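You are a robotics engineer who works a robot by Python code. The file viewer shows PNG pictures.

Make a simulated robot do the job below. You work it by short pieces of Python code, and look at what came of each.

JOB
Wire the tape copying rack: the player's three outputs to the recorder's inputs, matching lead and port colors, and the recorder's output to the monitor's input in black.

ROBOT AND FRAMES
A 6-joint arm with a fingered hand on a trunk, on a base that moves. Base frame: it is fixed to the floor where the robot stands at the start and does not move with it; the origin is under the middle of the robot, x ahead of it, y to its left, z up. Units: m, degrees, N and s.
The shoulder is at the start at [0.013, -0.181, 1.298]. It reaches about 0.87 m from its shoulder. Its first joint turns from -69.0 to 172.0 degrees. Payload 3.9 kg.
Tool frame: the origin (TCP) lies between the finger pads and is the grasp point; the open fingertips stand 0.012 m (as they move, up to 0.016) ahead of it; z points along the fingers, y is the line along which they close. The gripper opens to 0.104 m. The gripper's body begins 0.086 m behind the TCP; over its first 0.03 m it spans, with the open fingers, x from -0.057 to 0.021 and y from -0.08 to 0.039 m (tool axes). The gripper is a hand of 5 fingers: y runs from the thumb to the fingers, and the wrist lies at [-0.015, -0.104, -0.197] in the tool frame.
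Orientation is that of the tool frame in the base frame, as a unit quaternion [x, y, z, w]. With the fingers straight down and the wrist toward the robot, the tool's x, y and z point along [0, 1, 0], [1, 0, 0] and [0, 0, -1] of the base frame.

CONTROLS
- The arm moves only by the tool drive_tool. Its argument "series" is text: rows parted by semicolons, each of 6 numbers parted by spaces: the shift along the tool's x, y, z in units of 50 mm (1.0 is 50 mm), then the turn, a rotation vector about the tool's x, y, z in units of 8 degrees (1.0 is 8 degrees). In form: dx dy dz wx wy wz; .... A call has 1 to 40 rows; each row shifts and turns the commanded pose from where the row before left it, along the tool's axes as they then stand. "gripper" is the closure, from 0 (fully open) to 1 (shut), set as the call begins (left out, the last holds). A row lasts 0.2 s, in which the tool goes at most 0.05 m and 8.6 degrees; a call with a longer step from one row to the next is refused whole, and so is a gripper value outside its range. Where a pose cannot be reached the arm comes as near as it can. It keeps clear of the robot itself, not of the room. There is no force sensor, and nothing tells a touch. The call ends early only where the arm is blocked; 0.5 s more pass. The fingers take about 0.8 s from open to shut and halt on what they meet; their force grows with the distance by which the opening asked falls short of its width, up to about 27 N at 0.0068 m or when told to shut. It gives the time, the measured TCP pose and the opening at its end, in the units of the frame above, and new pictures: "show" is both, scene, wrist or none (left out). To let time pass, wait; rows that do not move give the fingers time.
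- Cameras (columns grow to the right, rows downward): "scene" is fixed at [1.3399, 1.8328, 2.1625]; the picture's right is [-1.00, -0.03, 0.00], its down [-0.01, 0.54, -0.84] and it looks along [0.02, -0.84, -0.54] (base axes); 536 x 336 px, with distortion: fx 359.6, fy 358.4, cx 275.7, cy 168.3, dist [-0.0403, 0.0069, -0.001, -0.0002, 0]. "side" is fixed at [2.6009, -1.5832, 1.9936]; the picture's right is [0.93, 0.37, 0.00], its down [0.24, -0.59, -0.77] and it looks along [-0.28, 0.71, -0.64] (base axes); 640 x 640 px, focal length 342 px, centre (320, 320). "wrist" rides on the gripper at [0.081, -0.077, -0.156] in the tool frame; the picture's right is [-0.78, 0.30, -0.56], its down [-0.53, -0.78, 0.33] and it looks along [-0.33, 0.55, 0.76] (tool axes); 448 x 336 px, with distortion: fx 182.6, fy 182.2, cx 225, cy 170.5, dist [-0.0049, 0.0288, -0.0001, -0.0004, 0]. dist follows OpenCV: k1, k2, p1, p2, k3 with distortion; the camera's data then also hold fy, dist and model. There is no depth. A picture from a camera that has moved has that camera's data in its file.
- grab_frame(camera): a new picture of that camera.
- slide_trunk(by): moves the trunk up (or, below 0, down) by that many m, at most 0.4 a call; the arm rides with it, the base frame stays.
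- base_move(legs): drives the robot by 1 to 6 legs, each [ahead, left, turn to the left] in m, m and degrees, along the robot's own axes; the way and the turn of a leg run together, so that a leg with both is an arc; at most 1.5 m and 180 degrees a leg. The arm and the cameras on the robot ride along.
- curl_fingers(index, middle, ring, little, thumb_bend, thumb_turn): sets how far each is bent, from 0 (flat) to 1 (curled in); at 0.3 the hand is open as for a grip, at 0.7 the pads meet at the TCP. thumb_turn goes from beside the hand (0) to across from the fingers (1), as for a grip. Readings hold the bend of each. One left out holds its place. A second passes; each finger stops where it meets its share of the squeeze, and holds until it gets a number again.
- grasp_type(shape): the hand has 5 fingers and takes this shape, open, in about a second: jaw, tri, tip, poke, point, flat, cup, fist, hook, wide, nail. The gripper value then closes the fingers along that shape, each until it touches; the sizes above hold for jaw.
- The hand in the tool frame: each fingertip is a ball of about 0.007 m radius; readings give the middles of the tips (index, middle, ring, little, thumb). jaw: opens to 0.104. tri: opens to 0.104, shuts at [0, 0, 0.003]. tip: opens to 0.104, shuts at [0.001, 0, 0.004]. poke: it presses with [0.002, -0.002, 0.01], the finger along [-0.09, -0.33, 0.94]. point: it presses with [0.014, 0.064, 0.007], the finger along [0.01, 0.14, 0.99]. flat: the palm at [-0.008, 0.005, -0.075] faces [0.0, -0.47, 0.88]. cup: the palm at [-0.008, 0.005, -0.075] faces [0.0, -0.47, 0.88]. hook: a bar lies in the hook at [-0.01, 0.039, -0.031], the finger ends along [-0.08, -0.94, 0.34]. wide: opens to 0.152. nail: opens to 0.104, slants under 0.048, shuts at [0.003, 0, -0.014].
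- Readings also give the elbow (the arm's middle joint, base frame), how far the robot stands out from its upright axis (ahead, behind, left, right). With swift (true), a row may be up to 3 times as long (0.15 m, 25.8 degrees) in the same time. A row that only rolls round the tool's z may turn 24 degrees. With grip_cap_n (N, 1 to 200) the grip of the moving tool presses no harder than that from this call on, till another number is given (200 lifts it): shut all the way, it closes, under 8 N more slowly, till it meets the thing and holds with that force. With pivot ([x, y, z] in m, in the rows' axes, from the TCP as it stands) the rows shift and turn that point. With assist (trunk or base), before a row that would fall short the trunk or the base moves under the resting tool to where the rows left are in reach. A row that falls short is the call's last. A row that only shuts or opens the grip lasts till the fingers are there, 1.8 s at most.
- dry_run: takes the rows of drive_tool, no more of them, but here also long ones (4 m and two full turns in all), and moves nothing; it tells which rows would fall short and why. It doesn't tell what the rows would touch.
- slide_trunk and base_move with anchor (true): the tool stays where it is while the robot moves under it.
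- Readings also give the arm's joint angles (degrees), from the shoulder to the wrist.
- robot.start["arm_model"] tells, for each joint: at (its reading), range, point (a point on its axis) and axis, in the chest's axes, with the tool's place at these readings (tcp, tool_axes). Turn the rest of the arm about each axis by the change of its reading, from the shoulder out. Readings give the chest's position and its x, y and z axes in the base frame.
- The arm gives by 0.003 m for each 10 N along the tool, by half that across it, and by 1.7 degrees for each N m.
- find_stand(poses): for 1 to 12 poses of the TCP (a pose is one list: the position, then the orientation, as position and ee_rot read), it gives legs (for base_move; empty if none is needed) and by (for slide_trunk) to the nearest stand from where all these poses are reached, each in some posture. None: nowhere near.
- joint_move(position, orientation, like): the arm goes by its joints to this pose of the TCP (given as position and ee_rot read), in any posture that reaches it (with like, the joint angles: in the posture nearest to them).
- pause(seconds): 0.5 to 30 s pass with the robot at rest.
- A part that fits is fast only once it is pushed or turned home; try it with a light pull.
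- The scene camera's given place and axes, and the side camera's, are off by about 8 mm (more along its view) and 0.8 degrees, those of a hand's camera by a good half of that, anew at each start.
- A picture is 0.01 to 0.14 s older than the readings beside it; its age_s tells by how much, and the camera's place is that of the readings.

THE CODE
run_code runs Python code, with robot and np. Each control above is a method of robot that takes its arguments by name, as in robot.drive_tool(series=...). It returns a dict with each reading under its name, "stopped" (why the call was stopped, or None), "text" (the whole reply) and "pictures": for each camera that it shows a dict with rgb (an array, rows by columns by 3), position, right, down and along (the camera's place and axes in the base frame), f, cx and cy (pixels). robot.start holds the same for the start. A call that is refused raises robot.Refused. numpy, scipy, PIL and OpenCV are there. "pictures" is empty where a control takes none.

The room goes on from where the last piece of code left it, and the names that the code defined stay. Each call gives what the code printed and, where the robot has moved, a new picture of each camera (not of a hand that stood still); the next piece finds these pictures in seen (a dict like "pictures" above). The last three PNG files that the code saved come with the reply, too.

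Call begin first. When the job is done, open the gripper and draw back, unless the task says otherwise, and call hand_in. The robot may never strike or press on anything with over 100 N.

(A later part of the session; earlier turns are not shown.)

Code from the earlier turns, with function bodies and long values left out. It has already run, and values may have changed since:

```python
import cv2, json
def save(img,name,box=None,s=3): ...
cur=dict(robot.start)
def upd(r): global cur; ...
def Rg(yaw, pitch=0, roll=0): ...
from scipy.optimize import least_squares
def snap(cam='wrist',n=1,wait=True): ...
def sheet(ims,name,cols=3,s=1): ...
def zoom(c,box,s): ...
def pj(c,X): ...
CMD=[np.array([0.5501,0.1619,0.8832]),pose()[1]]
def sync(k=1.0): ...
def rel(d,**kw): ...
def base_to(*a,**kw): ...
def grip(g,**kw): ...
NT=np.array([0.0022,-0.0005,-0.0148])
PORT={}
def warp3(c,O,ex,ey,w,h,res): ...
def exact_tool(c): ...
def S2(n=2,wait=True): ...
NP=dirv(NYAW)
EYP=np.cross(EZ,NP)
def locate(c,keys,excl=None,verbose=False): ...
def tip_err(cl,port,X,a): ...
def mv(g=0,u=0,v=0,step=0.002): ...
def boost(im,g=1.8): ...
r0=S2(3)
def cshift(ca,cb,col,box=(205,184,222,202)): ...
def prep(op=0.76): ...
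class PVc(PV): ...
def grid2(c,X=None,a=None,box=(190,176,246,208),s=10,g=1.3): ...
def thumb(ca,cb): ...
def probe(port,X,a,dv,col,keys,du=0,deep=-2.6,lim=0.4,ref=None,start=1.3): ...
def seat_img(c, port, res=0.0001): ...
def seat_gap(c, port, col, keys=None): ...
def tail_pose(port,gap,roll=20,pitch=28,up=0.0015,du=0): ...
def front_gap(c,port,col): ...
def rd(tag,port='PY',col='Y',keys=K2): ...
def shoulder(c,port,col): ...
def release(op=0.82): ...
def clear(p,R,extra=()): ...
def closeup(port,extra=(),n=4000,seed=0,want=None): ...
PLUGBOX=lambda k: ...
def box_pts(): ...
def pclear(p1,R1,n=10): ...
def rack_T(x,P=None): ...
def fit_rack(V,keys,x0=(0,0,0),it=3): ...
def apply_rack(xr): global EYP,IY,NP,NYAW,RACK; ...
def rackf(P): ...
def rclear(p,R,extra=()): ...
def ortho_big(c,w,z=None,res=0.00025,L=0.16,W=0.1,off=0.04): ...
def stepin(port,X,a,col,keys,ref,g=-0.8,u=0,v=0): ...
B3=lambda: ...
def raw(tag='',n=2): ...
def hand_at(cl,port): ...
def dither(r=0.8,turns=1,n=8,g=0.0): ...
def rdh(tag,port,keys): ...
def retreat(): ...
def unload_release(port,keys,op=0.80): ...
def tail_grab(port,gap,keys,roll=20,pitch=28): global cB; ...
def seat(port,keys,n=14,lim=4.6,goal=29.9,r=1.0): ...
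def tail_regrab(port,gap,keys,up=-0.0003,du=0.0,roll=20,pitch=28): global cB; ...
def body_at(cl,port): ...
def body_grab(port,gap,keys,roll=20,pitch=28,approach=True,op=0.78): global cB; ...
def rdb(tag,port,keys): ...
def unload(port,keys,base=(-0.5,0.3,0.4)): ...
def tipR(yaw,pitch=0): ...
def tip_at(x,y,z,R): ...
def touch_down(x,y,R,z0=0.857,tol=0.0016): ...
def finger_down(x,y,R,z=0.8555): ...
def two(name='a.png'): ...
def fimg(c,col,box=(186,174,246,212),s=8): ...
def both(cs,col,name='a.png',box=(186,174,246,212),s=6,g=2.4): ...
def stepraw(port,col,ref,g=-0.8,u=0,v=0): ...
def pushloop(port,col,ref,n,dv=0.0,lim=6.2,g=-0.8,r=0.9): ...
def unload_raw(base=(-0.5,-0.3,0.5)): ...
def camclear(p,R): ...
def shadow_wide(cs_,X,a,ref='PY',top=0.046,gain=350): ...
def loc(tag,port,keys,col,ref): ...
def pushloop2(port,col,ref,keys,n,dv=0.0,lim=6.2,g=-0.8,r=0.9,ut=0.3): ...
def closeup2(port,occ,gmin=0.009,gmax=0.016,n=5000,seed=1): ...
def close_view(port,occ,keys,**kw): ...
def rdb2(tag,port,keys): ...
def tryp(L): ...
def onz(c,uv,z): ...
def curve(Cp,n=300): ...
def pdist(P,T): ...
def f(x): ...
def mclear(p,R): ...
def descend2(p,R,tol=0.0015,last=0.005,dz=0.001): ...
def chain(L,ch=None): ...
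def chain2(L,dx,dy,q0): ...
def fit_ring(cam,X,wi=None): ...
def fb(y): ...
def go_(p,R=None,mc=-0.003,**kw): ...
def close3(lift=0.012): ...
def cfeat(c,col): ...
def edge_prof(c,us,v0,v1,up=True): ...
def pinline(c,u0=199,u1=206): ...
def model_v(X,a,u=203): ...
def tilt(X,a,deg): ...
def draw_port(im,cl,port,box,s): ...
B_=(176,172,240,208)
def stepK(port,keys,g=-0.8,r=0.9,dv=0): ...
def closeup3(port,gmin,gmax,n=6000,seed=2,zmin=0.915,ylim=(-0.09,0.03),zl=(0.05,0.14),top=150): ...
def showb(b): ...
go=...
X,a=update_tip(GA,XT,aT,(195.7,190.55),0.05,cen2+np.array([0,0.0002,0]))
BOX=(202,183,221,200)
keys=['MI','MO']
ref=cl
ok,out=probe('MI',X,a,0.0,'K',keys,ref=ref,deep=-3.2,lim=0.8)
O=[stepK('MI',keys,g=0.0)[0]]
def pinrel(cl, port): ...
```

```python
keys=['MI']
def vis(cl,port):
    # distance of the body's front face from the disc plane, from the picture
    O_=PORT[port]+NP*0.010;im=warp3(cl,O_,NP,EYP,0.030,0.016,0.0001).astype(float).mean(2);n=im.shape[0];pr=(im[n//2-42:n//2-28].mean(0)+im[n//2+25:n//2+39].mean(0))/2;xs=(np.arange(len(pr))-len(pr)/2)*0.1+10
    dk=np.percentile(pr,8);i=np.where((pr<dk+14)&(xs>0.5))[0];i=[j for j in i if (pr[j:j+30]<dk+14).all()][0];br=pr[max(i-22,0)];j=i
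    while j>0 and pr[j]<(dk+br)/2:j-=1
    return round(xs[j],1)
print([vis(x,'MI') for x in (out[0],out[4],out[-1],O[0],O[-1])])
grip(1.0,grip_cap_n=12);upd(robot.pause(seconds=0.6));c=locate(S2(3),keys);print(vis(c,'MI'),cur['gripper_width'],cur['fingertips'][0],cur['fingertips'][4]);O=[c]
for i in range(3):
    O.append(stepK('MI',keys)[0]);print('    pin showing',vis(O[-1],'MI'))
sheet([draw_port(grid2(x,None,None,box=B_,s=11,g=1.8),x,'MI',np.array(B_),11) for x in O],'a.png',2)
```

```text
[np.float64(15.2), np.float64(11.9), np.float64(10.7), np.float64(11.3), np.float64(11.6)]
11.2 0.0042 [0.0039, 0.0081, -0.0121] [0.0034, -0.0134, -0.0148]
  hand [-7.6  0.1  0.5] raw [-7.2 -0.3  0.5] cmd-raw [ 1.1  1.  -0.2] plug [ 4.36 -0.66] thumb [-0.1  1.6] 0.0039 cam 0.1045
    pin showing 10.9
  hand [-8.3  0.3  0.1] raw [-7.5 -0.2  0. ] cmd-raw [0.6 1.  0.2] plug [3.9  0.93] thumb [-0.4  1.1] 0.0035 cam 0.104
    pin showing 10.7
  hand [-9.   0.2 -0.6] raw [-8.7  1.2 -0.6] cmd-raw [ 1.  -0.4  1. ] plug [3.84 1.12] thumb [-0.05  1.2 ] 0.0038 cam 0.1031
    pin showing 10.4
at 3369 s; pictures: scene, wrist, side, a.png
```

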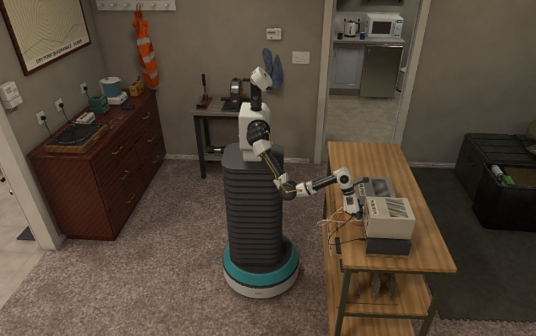

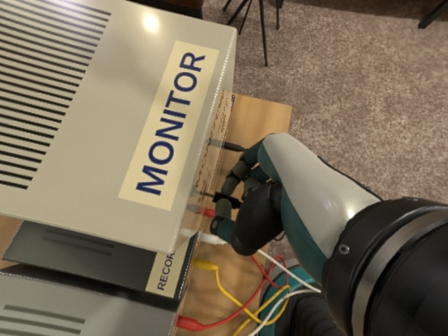

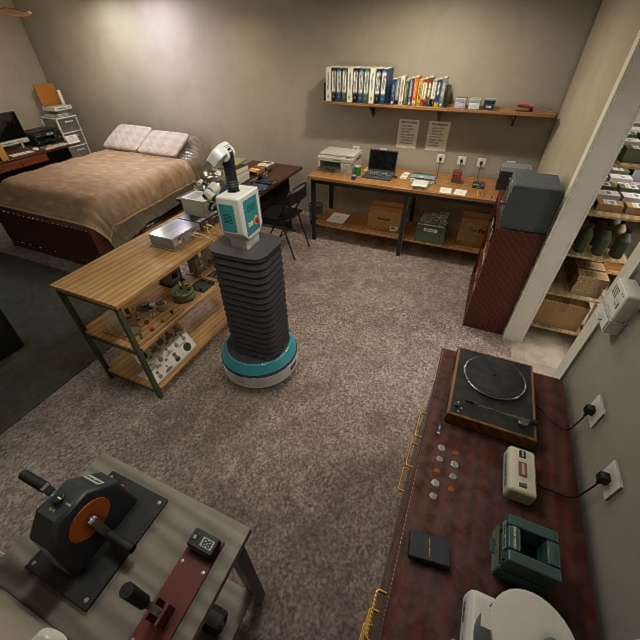

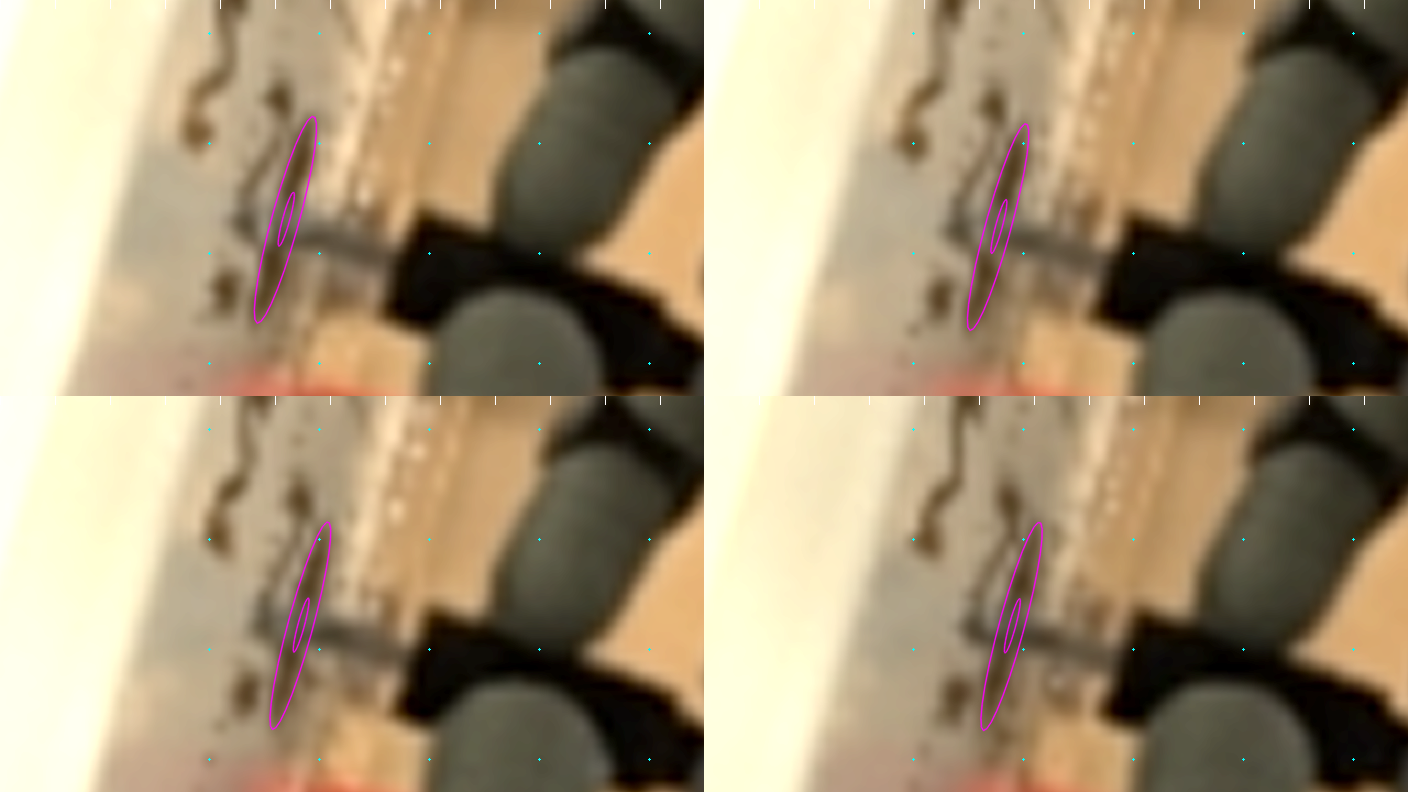

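```python
def body_lat(cl,port):
    # sideways place of the body's front end and of the pin, from the port's axis, mm
    v_=vis(cl,port);im=warp3(cl,PORT[port]+NP*(v_+2.5)/1e3,NP,EYP,0.002,0.024,0.0001).astype(float).mean((1,2));ys=(len(im)/2-np.arange(len(im)))*0.1
    dk=im.min();hi=np.where(im<dk+0.5*(min(im[:30].mean(),im[-30:].mean())-dk))[0];return v_,round((ys[hi[0]]+ys[hi[-1]])/2,2)
def rep(tag):
    c=S2(4);cl=locate(c,keys);print(tag,'hand',tip_err(cl,'MI',X,a).round(1),'rawv',tip_err(c,'MI',X,a)[2].round(1),'show,lat',body_lat(cl,'MI'),'plug',cshift(r0,cl,'K',(207,184,226,202)).round(2),cur['gripper_width']);return cl
r0=O[-1];T=[rep('now')]
mv(1.1,0,0);T.append(rep('back'))
mv(0,1.5,0);T.append(rep('+u'))
mv(0,-3,0);T.append(rep('-u'))
mv(0,1.5,0);T.append(rep('mid'))
def wimg(cl,port='MI'): 
    im=boost(warp3(cl,PORT[port]+NP*0.010,NP,EYP,0.036,0.020,0.00007),1.9).copy();h,w_=im.shape[:2];cv2.line(im,(0,h//2),(60,h//2),(0,255,255),1);cv2.line(im,(int(w_/2-10/0.07),0),(int(w_/2-10/0.07),20),(0,255,255),1);return im
sheet([wimg(x) for x in T+[out[1]]],'a.png',3)
```

```text
now hand [-9.1  0.3 -0.6] rawv -0.6 show,lat (np.float64(10.4), np.float64(-0.95)) plug [0. 0.] 0.0038
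back hand [-8.8 -0.8  0. ] rawv -0.0 show,lat (np.float64(10.4), np.float64(-1.85)) plug [-0.11  0.02] 0.0039
+u hand [-8.7  1.6 -0.8] rawv -0.8 show,lat (np.float64(10.4), np.float64(-0.1)) plug [-0.37 -0.16] 0.004
-u hand [-8.7 -0.6 -0.6] rawv -0.7 show,lat (np.float64(10.3), np.float64(-1.35)) plug [-0.35  0.68] 0.0042
mid hand [-8.8 -0.5 -0.5] rawv -0.6 show,lat (np.float64(10.3), np.float64(-1.35)) plug [-0.46  0.49] 0.0042
at 3374 s; pictures: scene, wrist, side, a.png
```

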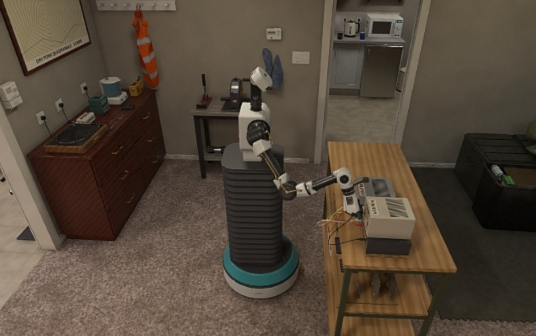

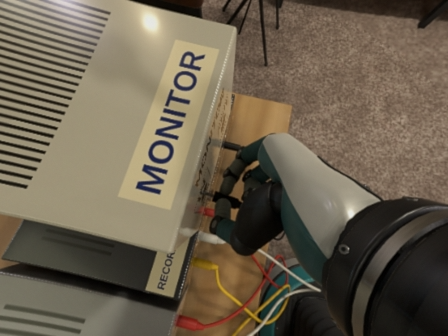

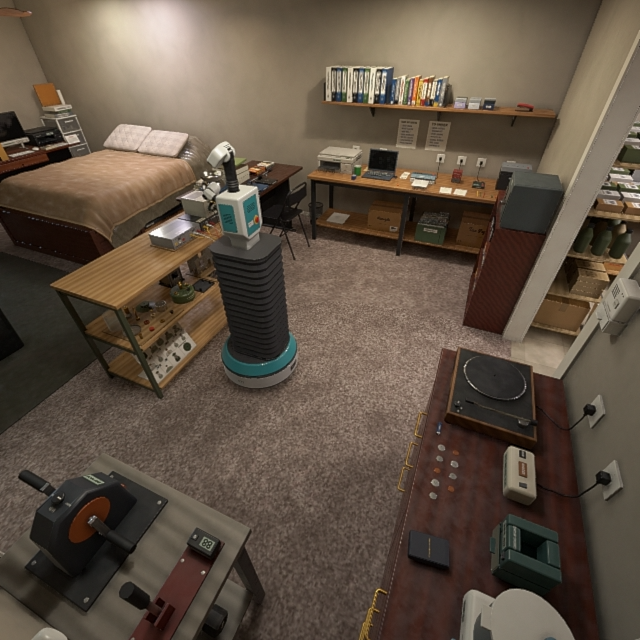

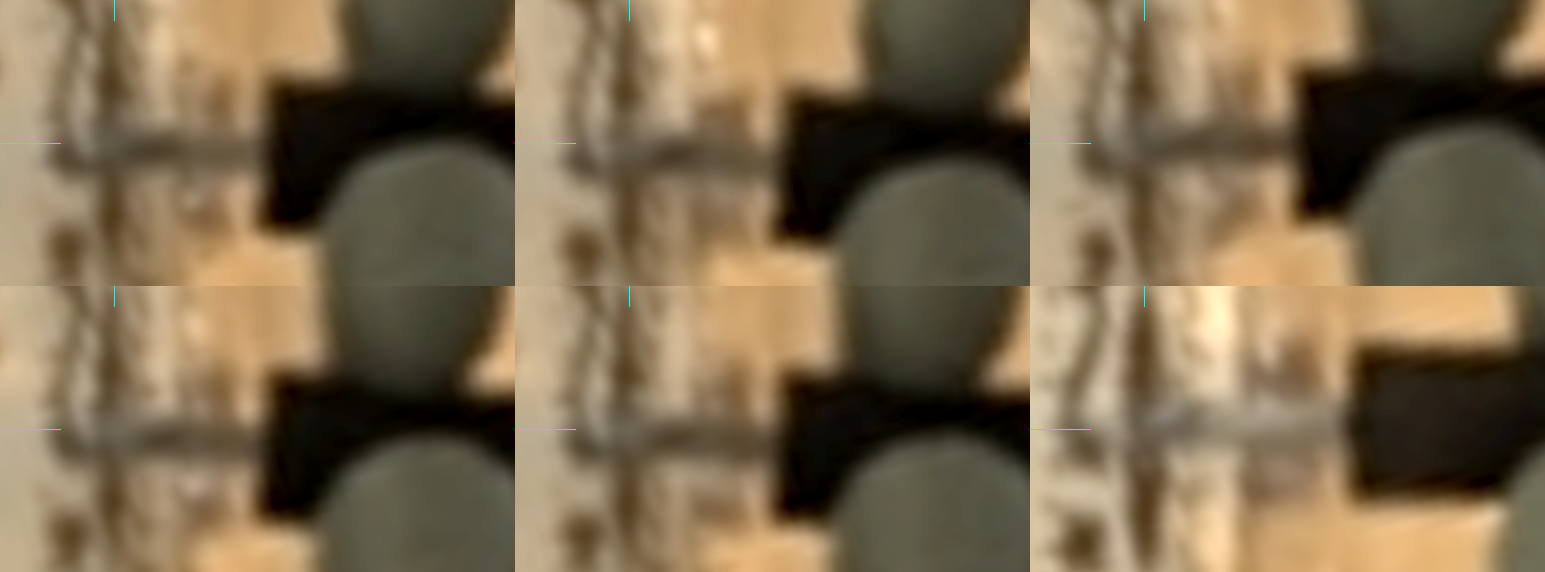

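```python
mv(1.2,1.0,0);T=[rep('back')]
mv(0.6,0,0);T.append(rep('back'))
mv(0,1.6,0);T.append(rep('+u'))
mv(0,-3.2,0);T.append(rep('-u'))
mv(0,1.6,0);T.append(rep('mid'))
print(((CMD[0]-exact_tool(T[-1])[0])@B3()*1e3).round(1))
sheet([wimg(x) for x in T],'a.png',3)
```

```text
back hand [-8.3  0.4 -0.5] rawv -0.6 show,lat (np.float64(10.6), np.float64(-0.95)) plug [-0.47  0.02] 0.0039
back hand [-7.5  0.4 -1. ] rawv -1.0 show,lat (np.float64(11.2), np.float64(-1.15)) plug [-0.66 -0.24] 0.0036
+u hand [-7.8  1.3 -1.8] rawv -1.8 show,lat (np.float64(11.1), np.float64(-0.7)) plug [-0.56 -0.58] 0.0035
-u hand [-7.5 -0.5 -1. ] rawv -1.0 show,lat (np.float64(11.3), np.float64(-1.7)) plug [-0.62 -0.02] 0.0035
mid hand [-7.5  0.2 -0.9] rawv -0.8 show,lat (np.float64(11.4), np.float64(-1.35)) plug [-0.53 -0.31] 0.0035
[2.6 1.5 1.2]
at 3380 s; pictures: scene, wrist, side, a.png
```

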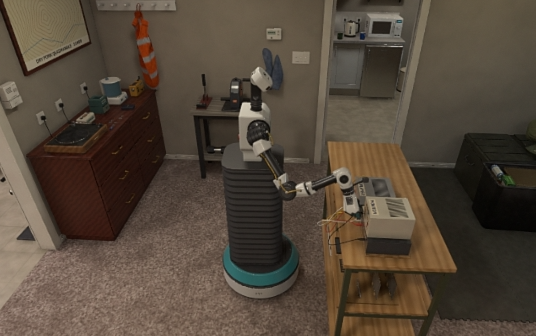

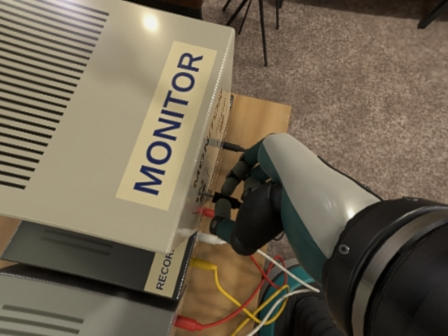

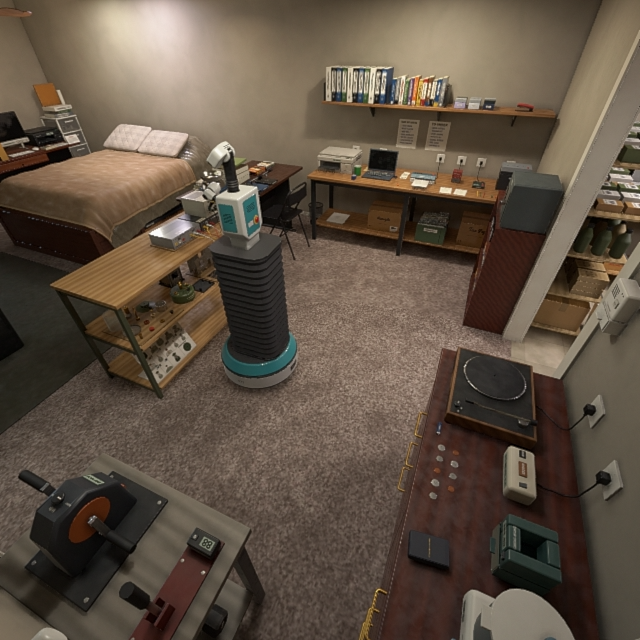

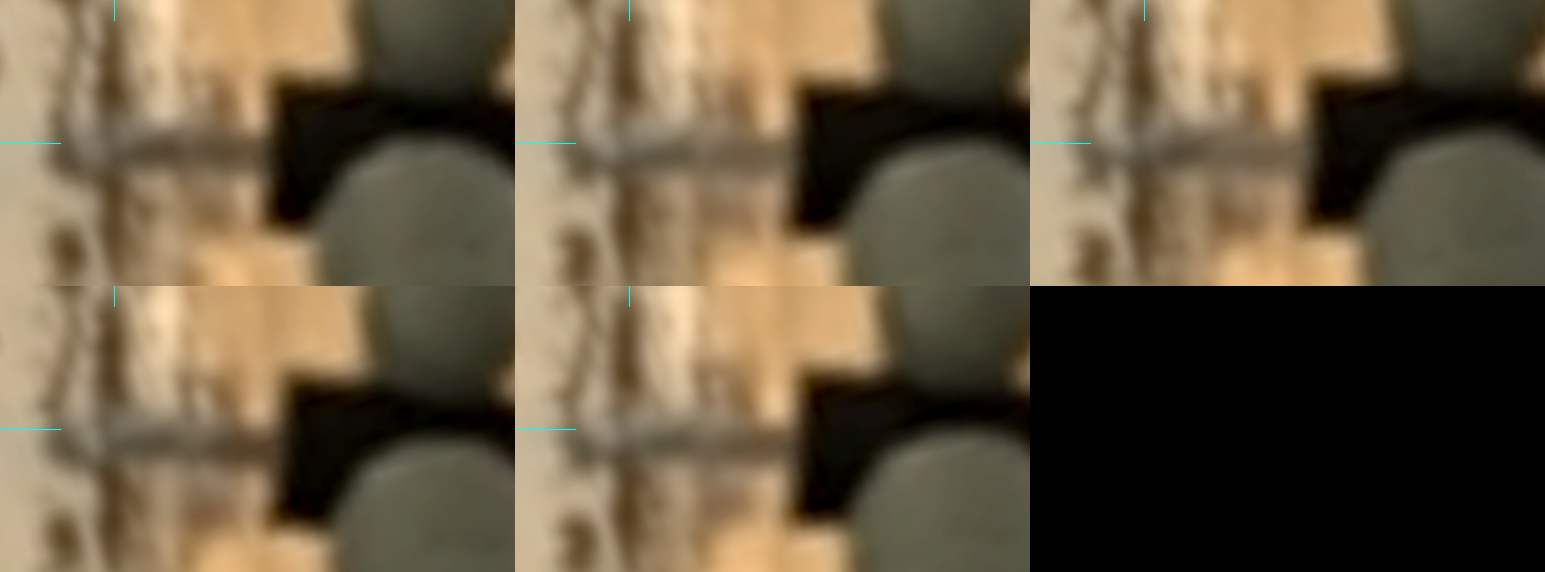

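```python
mv(0,1.0,0.3);rep('al')
grip(1.0,grip_cap_n=22);upd(robot.pause(seconds=0.6));T=[rep('22')]
for i in range(6):
    dither(0.7,1,8,-1.0);cl=rep(i);T.append(cl);d=(CMD[0]-exact_tool(cl)[0])@B3()*1e3;v_,l_=body_lat(cl,'MI');print('     cmd-hand',d.round(1))
    if d[0]<-2.5 or v_<7.2: break
    if abs(l_)>0.6: mv(0,-0.5*l_,0)
sheet([wimg(x) for x in T[-6:]],'a.png',3)
```

```text
al hand [-7.4  1.3  0.3] rawv 0.3 show,lat (np.float64(11.5), np.float64(-0.6)) plug [-0.59 -0.64] 0.0035
22 hand [-7.3  1.4  0.3] rawv 0.3 show,lat (np.float64(12.2), np.float64(-0.5)) plug [-0.65 -0.45] 0.004
0 hand [-8.2  1.6  0.5] rawv 0.5 show,lat (np.float64(11.1), np.float64(-0.2)) plug [-0.49 -0.3 ] 0.0028
     cmd-hand [2.3 1.1 0.2]
1 hand [-8.4  2.  -0.6] rawv -0.7 show,lat (np.float64(10.5), np.float64(0.35)) plug [-0.84  0.9 ] 0.002
     cmd-hand [1.5 0.8 1.3]
2 hand [-9.8  2.3  0.6] rawv 0.6 show,lat (np.float64(14.1), np.float64(6.75)) plug [-1.22  3.81] 0.0
     cmd-hand [2.  0.4 0.1]
3 hand [-10.   -2.2  -0.1] rawv -0.2 show,lat (np.float64(14.1), np.float64(2.2)) plug [-1.12  3.84] 0.0
     cmd-hand [1.1 1.6 0.7]
4 hand [-11.1  -2.1  -0.6] rawv -0.5 show,lat (np.float64(13.1), np.float64(2.4)) plug [-1.84  3.63] 0.0
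     cmd-hand [1.2 0.4 1.2]
5 hand [-12.   -3.8  -1.9] rawv -1.9 show,lat (np.float64(12.4), np.float64(0.95)) plug [0.42 4.29] 0.0
     cmd-hand [1.1 0.8 2.6]
at 3400 s; pictures: scene, wrist, side, a.png
```

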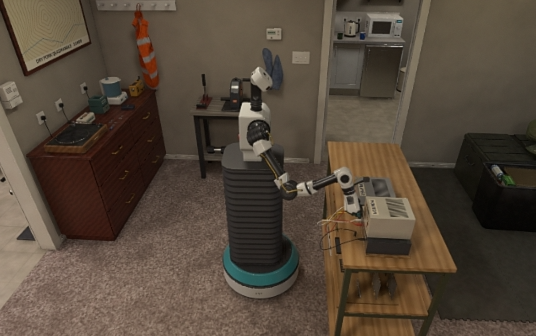

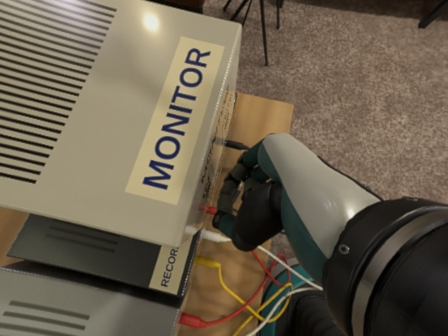

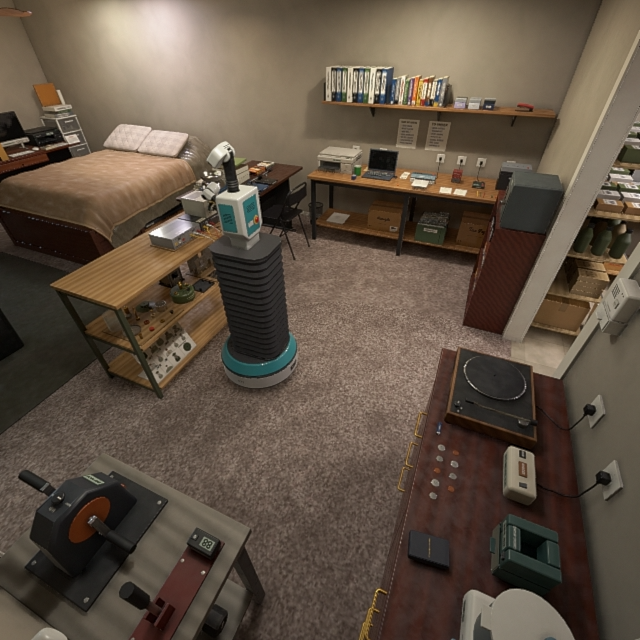

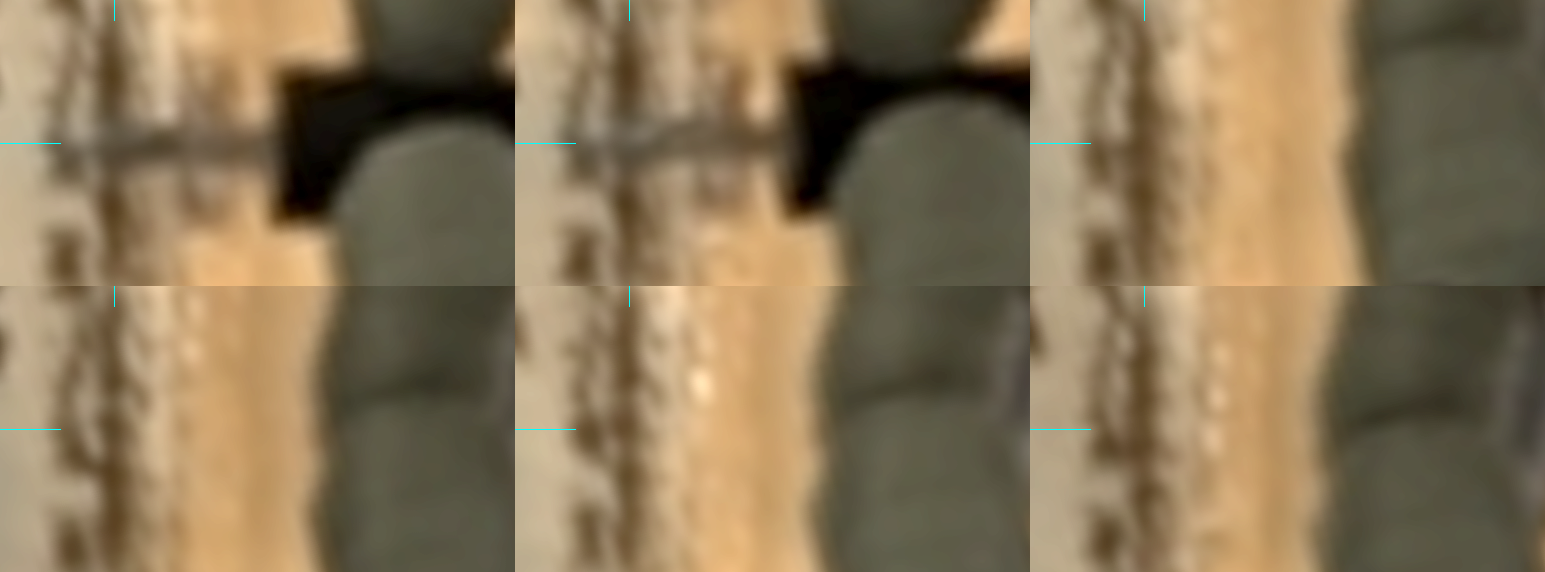

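```python
release(0.8);mv(15,0,0);rel([0.03,0,0.02],step=0.008);sync();prep(0.8)
base_to(1.62,-0.02,180)
go(np.array((1.10,0.45,1.02)),Rg(180,50,15),step=0.015,astep=3);c=S2(4);s_=snap('scene',4,False)
save(np.hstack([cv2.resize(boost(c['rgb'],1.4),(896,672),interpolation=cv2.INTER_CUBIC),cv2.resize(boost(zoom(s_,(290,180,400,310),6),1.5),(569,672))]),'a.png',s=1)
```

```text
base [1.621, -0.0185, -179.6] tcp [1.1065, 0.4383, 1.0009]
at 3412 s; pictures: scene, wrist, side, a.png
```

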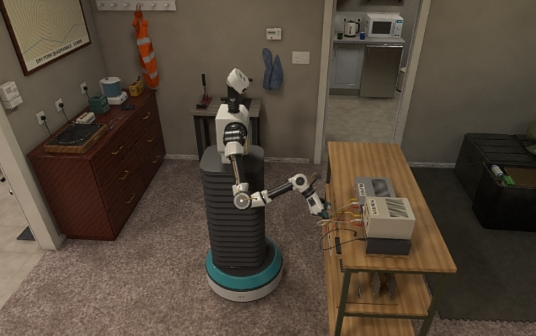

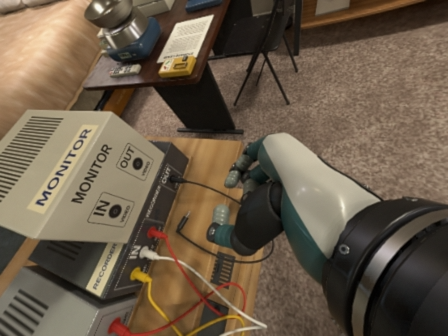

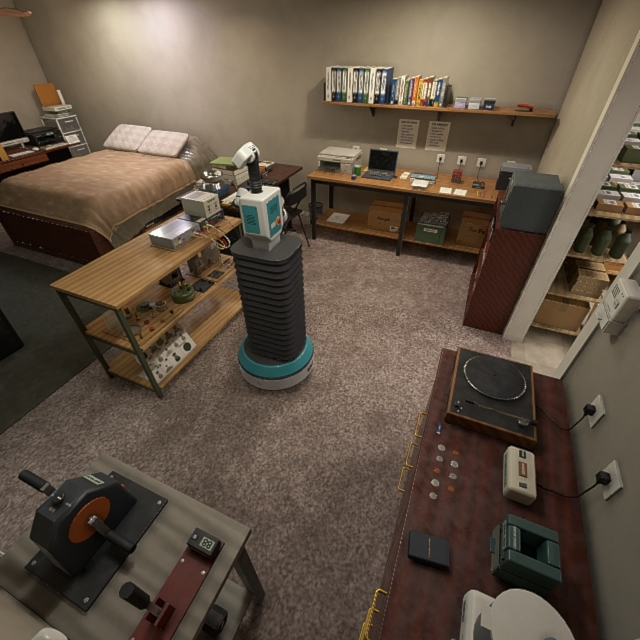

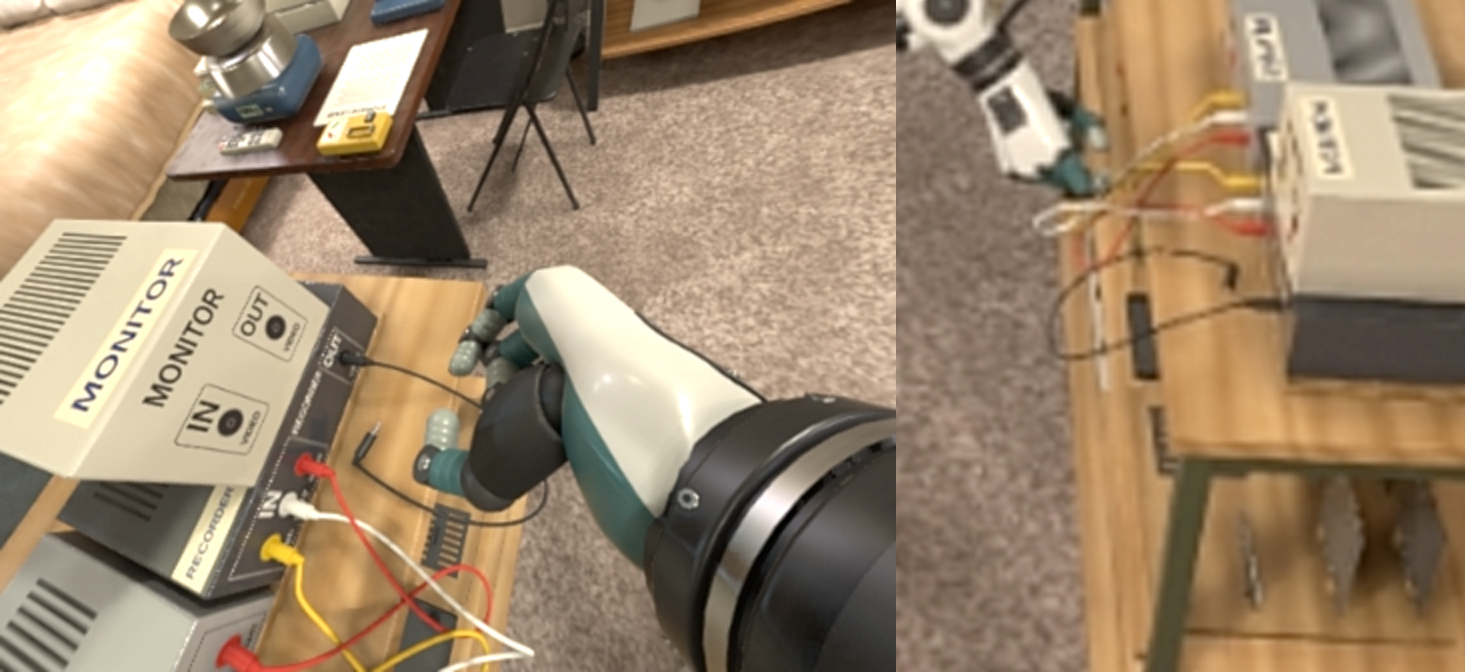

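```python
V=[c]
for p,R in [((1.12,0.50,0.99),Rg(190,25,10)),((1.14,0.46,0.98),Rg(180,35,30)),((1.12,0.52,0.97),Rg(215,20,0))]:
    try: go(np.array(p),R,step=0.015,astep=3);V.append(S2(4))
    except Exception as e: print(e)
sheet([cv2.resize(boost(v['rgb'],1.4),None,fx=2,fy=2,interpolation=cv2.INTER_CUBIC) for v in V],'a.png',2)
print([v['position'].round(3) for v in V])
```

```text
[array([1.175, 0.414, 1.203]), array([1.125, 0.45 , 1.184]), array([1.171, 0.479, 1.177]), array([1.151, 0.442, 1.152])]
at 3421 s; pictures: scene, wrist, side, a.png
```

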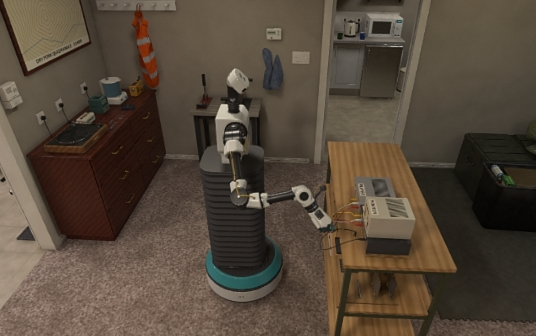

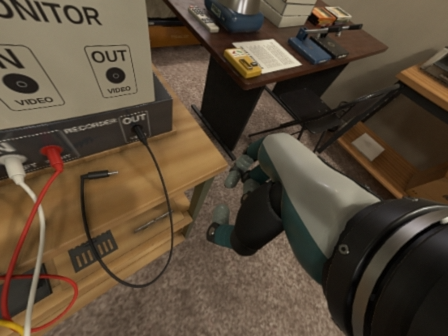

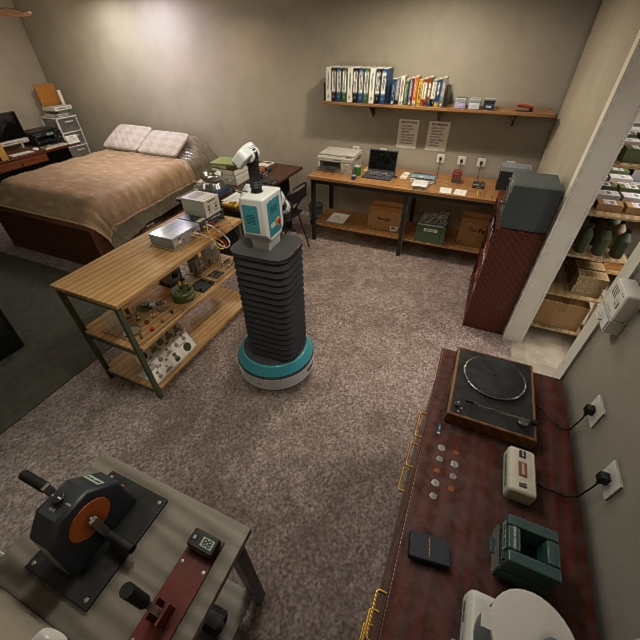

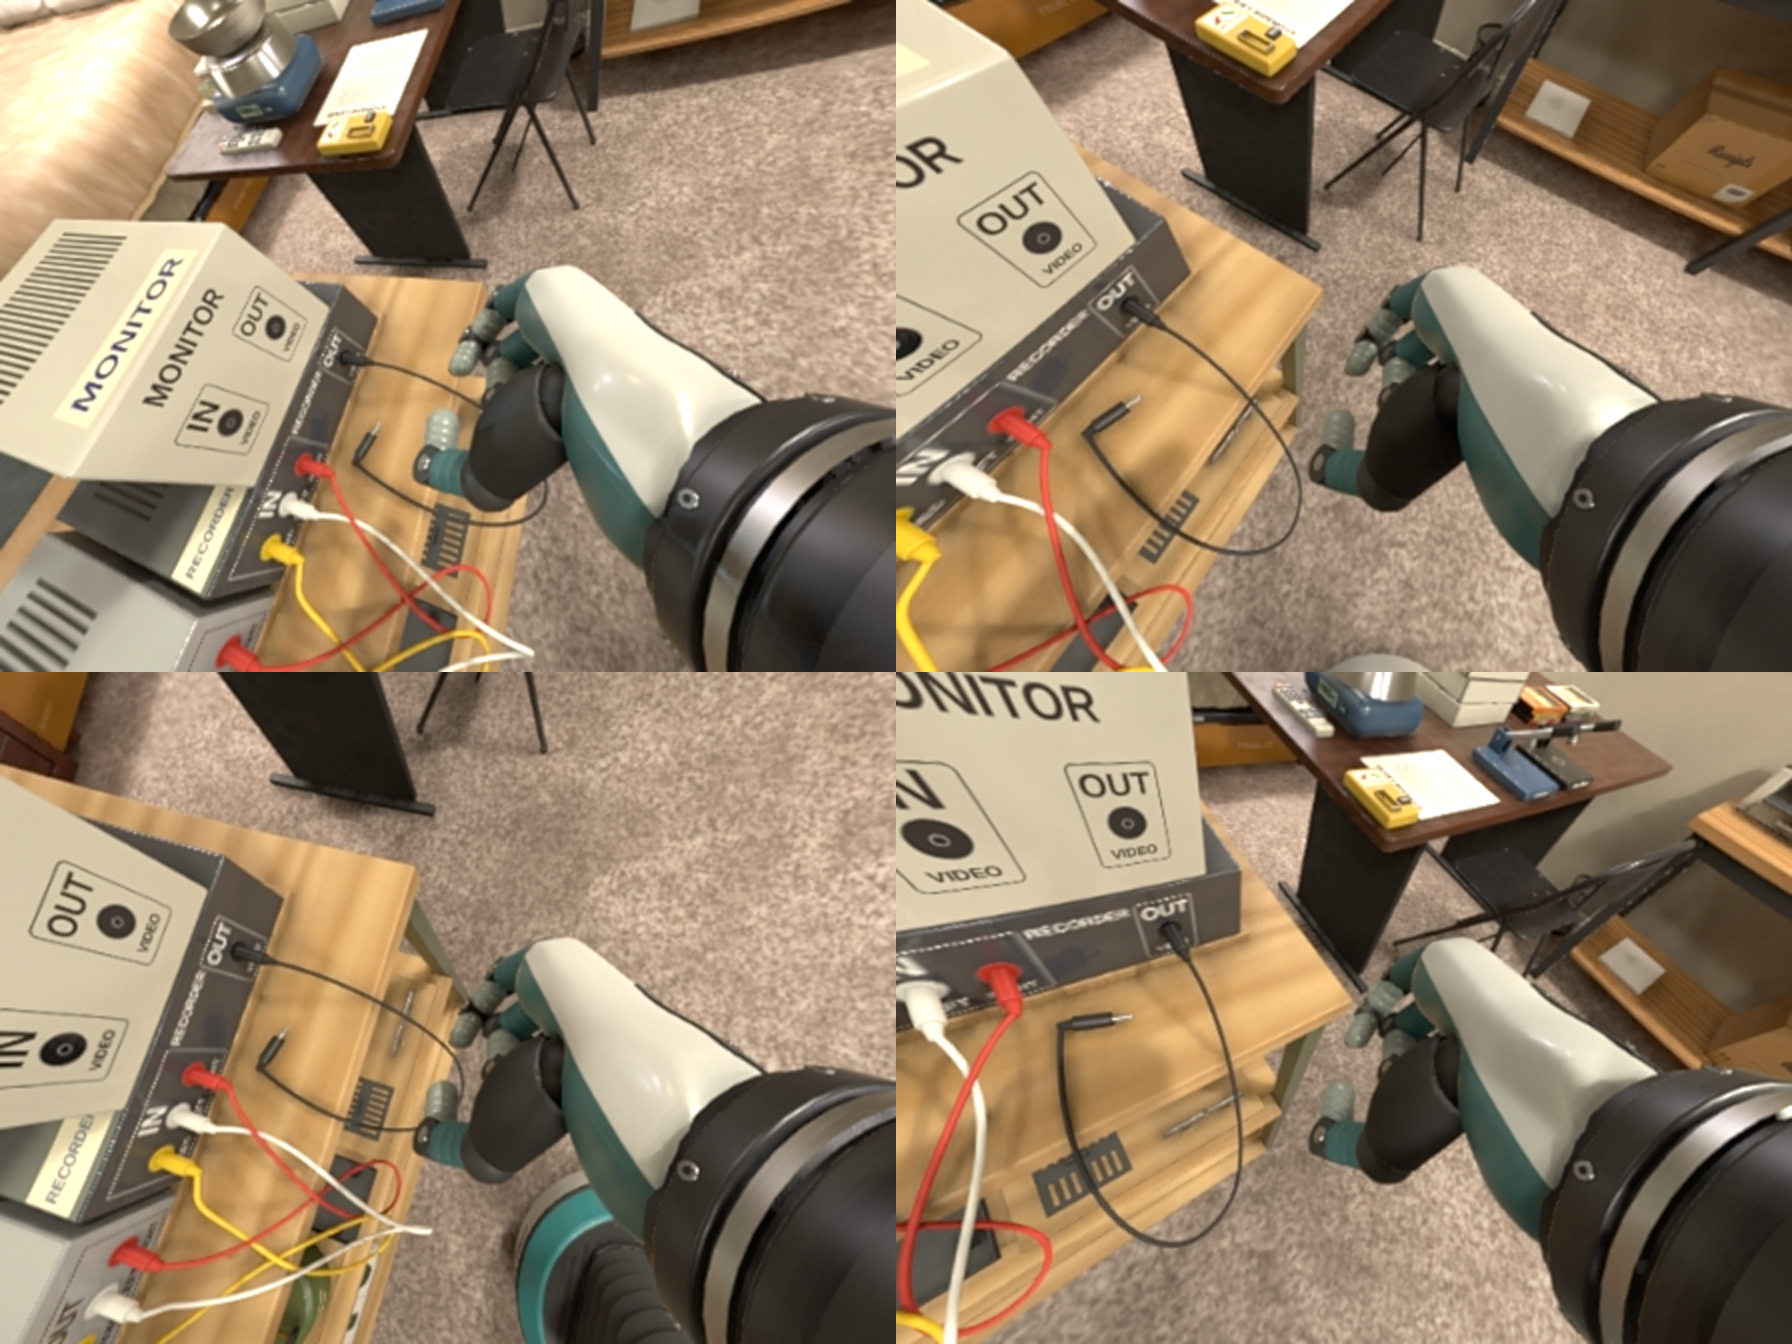

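```python
TT=[np.array(t)/2-0.25 for t in (
[(355,463),(375,480),(400,496),(430,511),(470,523),(505,524),(530,516),(544,500),(545,485),(480,406),(440,387),(400,370),(365,361)],
[(188,434),(205,460),(228,487),(255,513),(285,536),(315,550),(345,553),(375,546),(397,525),(405,495),(400,465),(382,432),(355,400),(325,372),(295,347),(266,327)],
[(260,397),(280,415),(310,433),(350,450),(390,459),(415,457),(463,415),(460,385),(440,362),(400,338),(350,315),(300,297),(265,287)],
[(165,355),(165,390),(170,430),(180,470),(197,510),(220,545),(248,568),(278,573),(308,558),(332,520),(344,470),(342,420),(330,370),(312,325),(293,289)])]
P0=np.array([onz(V[3],uv,z) for uv,z in zip(TT[3],[.856,.856,.85,.84,.83,.82,.81,.81,.82,.83,.85,.865,.88,.89,.896])])
s_=np.r_[0,np.cumsum(np.linalg.norm(np.diff(P0,axis=0),axis=1))];C0=np.stack([np.interp(np.linspace(0,s_[-1],12),s_,P0[:,k]) for k in range(3)],1)
def f(x):
    Cp=x.reshape(-1,3);P=curve(Cp);L=np.linalg.norm(np.diff(Cp,axis=0),axis=1)
    return np.r_[np.concatenate([pdist(pj(v,P),T) for v,T in zip(V,TT)])/0.5,np.concatenate([np.r_[pj(v,P[0])[0]-T[0],pj(v,P[-1])[0]-T[-1]] for v,T in zip(V,TT)]),np.diff(L)*1e3,np.diff(Cp,3,axis=0).ravel()*100,(Cp[0,2]-0.855)*1e3]
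s=least_squares(f,C0.ravel());CP=s.x.reshape(-1,3);print(np.abs(s.fun[:50]).mean()*0.5);PC=curve(CP,23);print(PC.round(4));print(np.linalg.norm(np.diff(curve(CP),axis=0),axis=1).sum())
print('tip',onz(V[3],(236/2-.25,345/2-.25),0.856),onz(V[1],(244/2-.25,397/2-.25),0.856))
print('table edge',onz(V[3],(456/2,331/2),0.85),onz(V[3],(180/2,445/2),0.85),onz(V[1],(426/2,288/2),0.85))
print('white',[onz(V[3],np.array(uv)/2,0.89).round(3) for uv in [(75,400),(83,480),(70,560)]])
```

```text
0.6118410779961987
[[0.953  0.4069 0.855 ]
 [0.9761 0.3987 0.8559]
 [0.9994 0.3919 0.854 ]
 [1.0227 0.3864 0.8494]
 [1.0457 0.3824 0.8423]
 [1.068  0.3804 0.8326]
 [1.0886 0.3808 0.8203]
 [1.1067 0.3846 0.8051]
 [1.1218 0.3921 0.7879]
 [1.1328 0.4039 0.7697]
 [1.137  0.4204 0.7537]
 [1.1321 0.4413 0.7433]
 [1.12   0.4616 0.7407]
 [1.1036 0.4767 0.7474]
 [1.0866 0.4868 0.7609]
 [1.072  0.4934 0.7782]
 [1.0591 0.4975 0.7974]
 [1.0465 0.5003 0.8172]
 [1.0333 0.5023 0.8368]
 [1.0188 0.5039 0.8556]
 [1.0026 0.5051 0.873 ]
 [0.9846 0.5054 0.8883]
 [0.9643 0.5047 0.9011]]
0.5275609750232397
tip [0.9682 0.4526 0.856 ] [0.9679 0.4515 0.856 ]
table edge [1.047  0.6317 0.85  ] [1.0237 0.3918 0.85  ] [1.0438 0.6332 0.85  ]
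white [array([0.984, 0.365, 0.89 ]), array([1.034, 0.356, 0.89 ]), array([1.07 , 0.343, 0.89 ])]
at 3421 s; pictures: none, as the robot has not moved
```

```python
prep(0.80)
Q=np.array([1.057,0.3812,0.8377]);R=Rg(175,25,15);p=Q-R@(NT+[0,0,-0.004])
chain([(p-R[:,2]*0.07+[0,0.02,0],R),(p-R[:,2]*0.03,R),(p,R)])
go(p-R[:,2]*0.07+[0,0.02,0],R,step=0.015,astep=3);c1=S2(4)
go(p-R[:,2]*0.03,R,step=0.008);c2=S2(4)
def drawc(c,box,s,P,g=1.5):
    im=grid2(c,None,None,box=box,s=s,g=g)
    for u,v in pj(c,P): cv2.circle(im,(int((u-box[0])*s),int((v-box[1])*s)),2,(0,255,255),-1)
    return im
sheet([drawc(x,(140,140,280,260),5,curve(CP,60)[:25]) for x in (c1,c2)],'a.png',2)
```

```text
[1.082 0.411 0.881] (array([ 23.,  20.,   0.,  85.,  -6., -87., 102.]), np.float64(0.127)) 27.7 0.125
[1.064 0.383 0.846] (array([ 24.,  14.,   0.,  78., -11., -82., 103.]), np.float64(0.128)) 28.14 0.109
[1.051 0.378 0.82 ] (array([ 26.,  12.,   0.,  70., -14., -76., 104.]), np.float64(0.12)) 33.92 0.098
at 3429 s; pictures: scene, wrist, side, a.png
```

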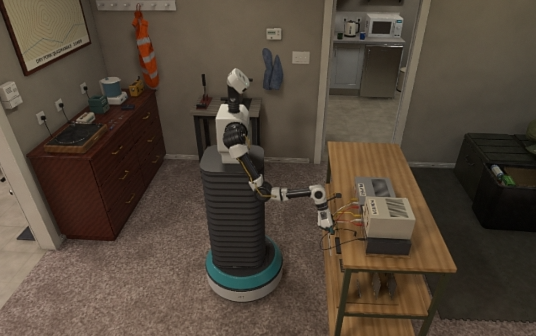

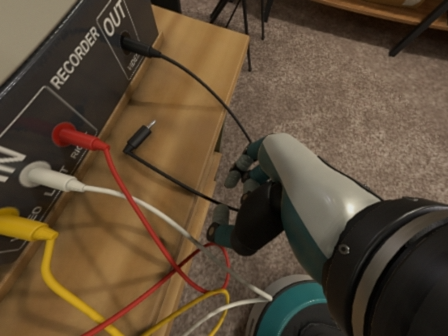

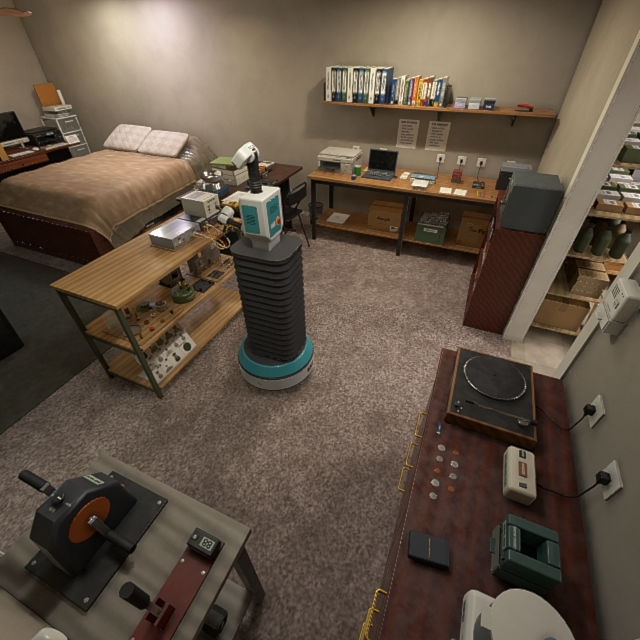

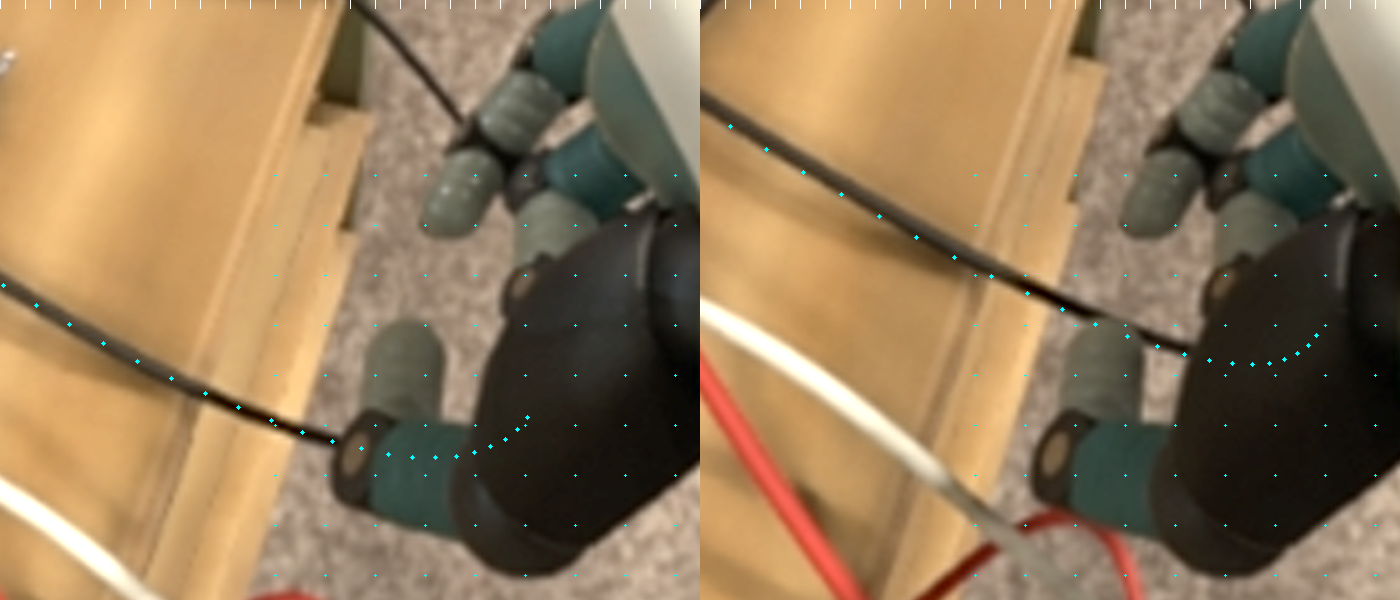

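```python
Q=Q+[0,0.0013,0];R=Rg(175,25,26);p=Q-R@(NT+[0,0,-0.0035])
go(p-R[:,2]*0.025,R,step=0.006,astep=2.5);go(p,R,step=0.005);c1=S2(3)
grip(1.0,grip_cap_n=5);upd(robot.pause(seconds=1));c2=S2(3);print(cur['gripper_width'],cur['fingertips'][0],cur['fingertips'][4])
rel([0.002,0.006,0.012]);c3=S2(3);print(cur['gripper_width'],cur['fingertips'][0],cur['fingertips'][4])
sheet([grid2(x,None,None,box=(170,150,280,260),s=5,g=1.6) for x in (c1,c2,c3)],'a.png',3)
```

```text
0.0 [0.0035, 0.0033, -0.0124] [0.0016, -0.0066, -0.0138]
0.0 [0.0035, 0.0033, -0.0124] [0.0021, -0.0049, -0.015]
at 3438 s; pictures: scene, wrist, side, a.png
```

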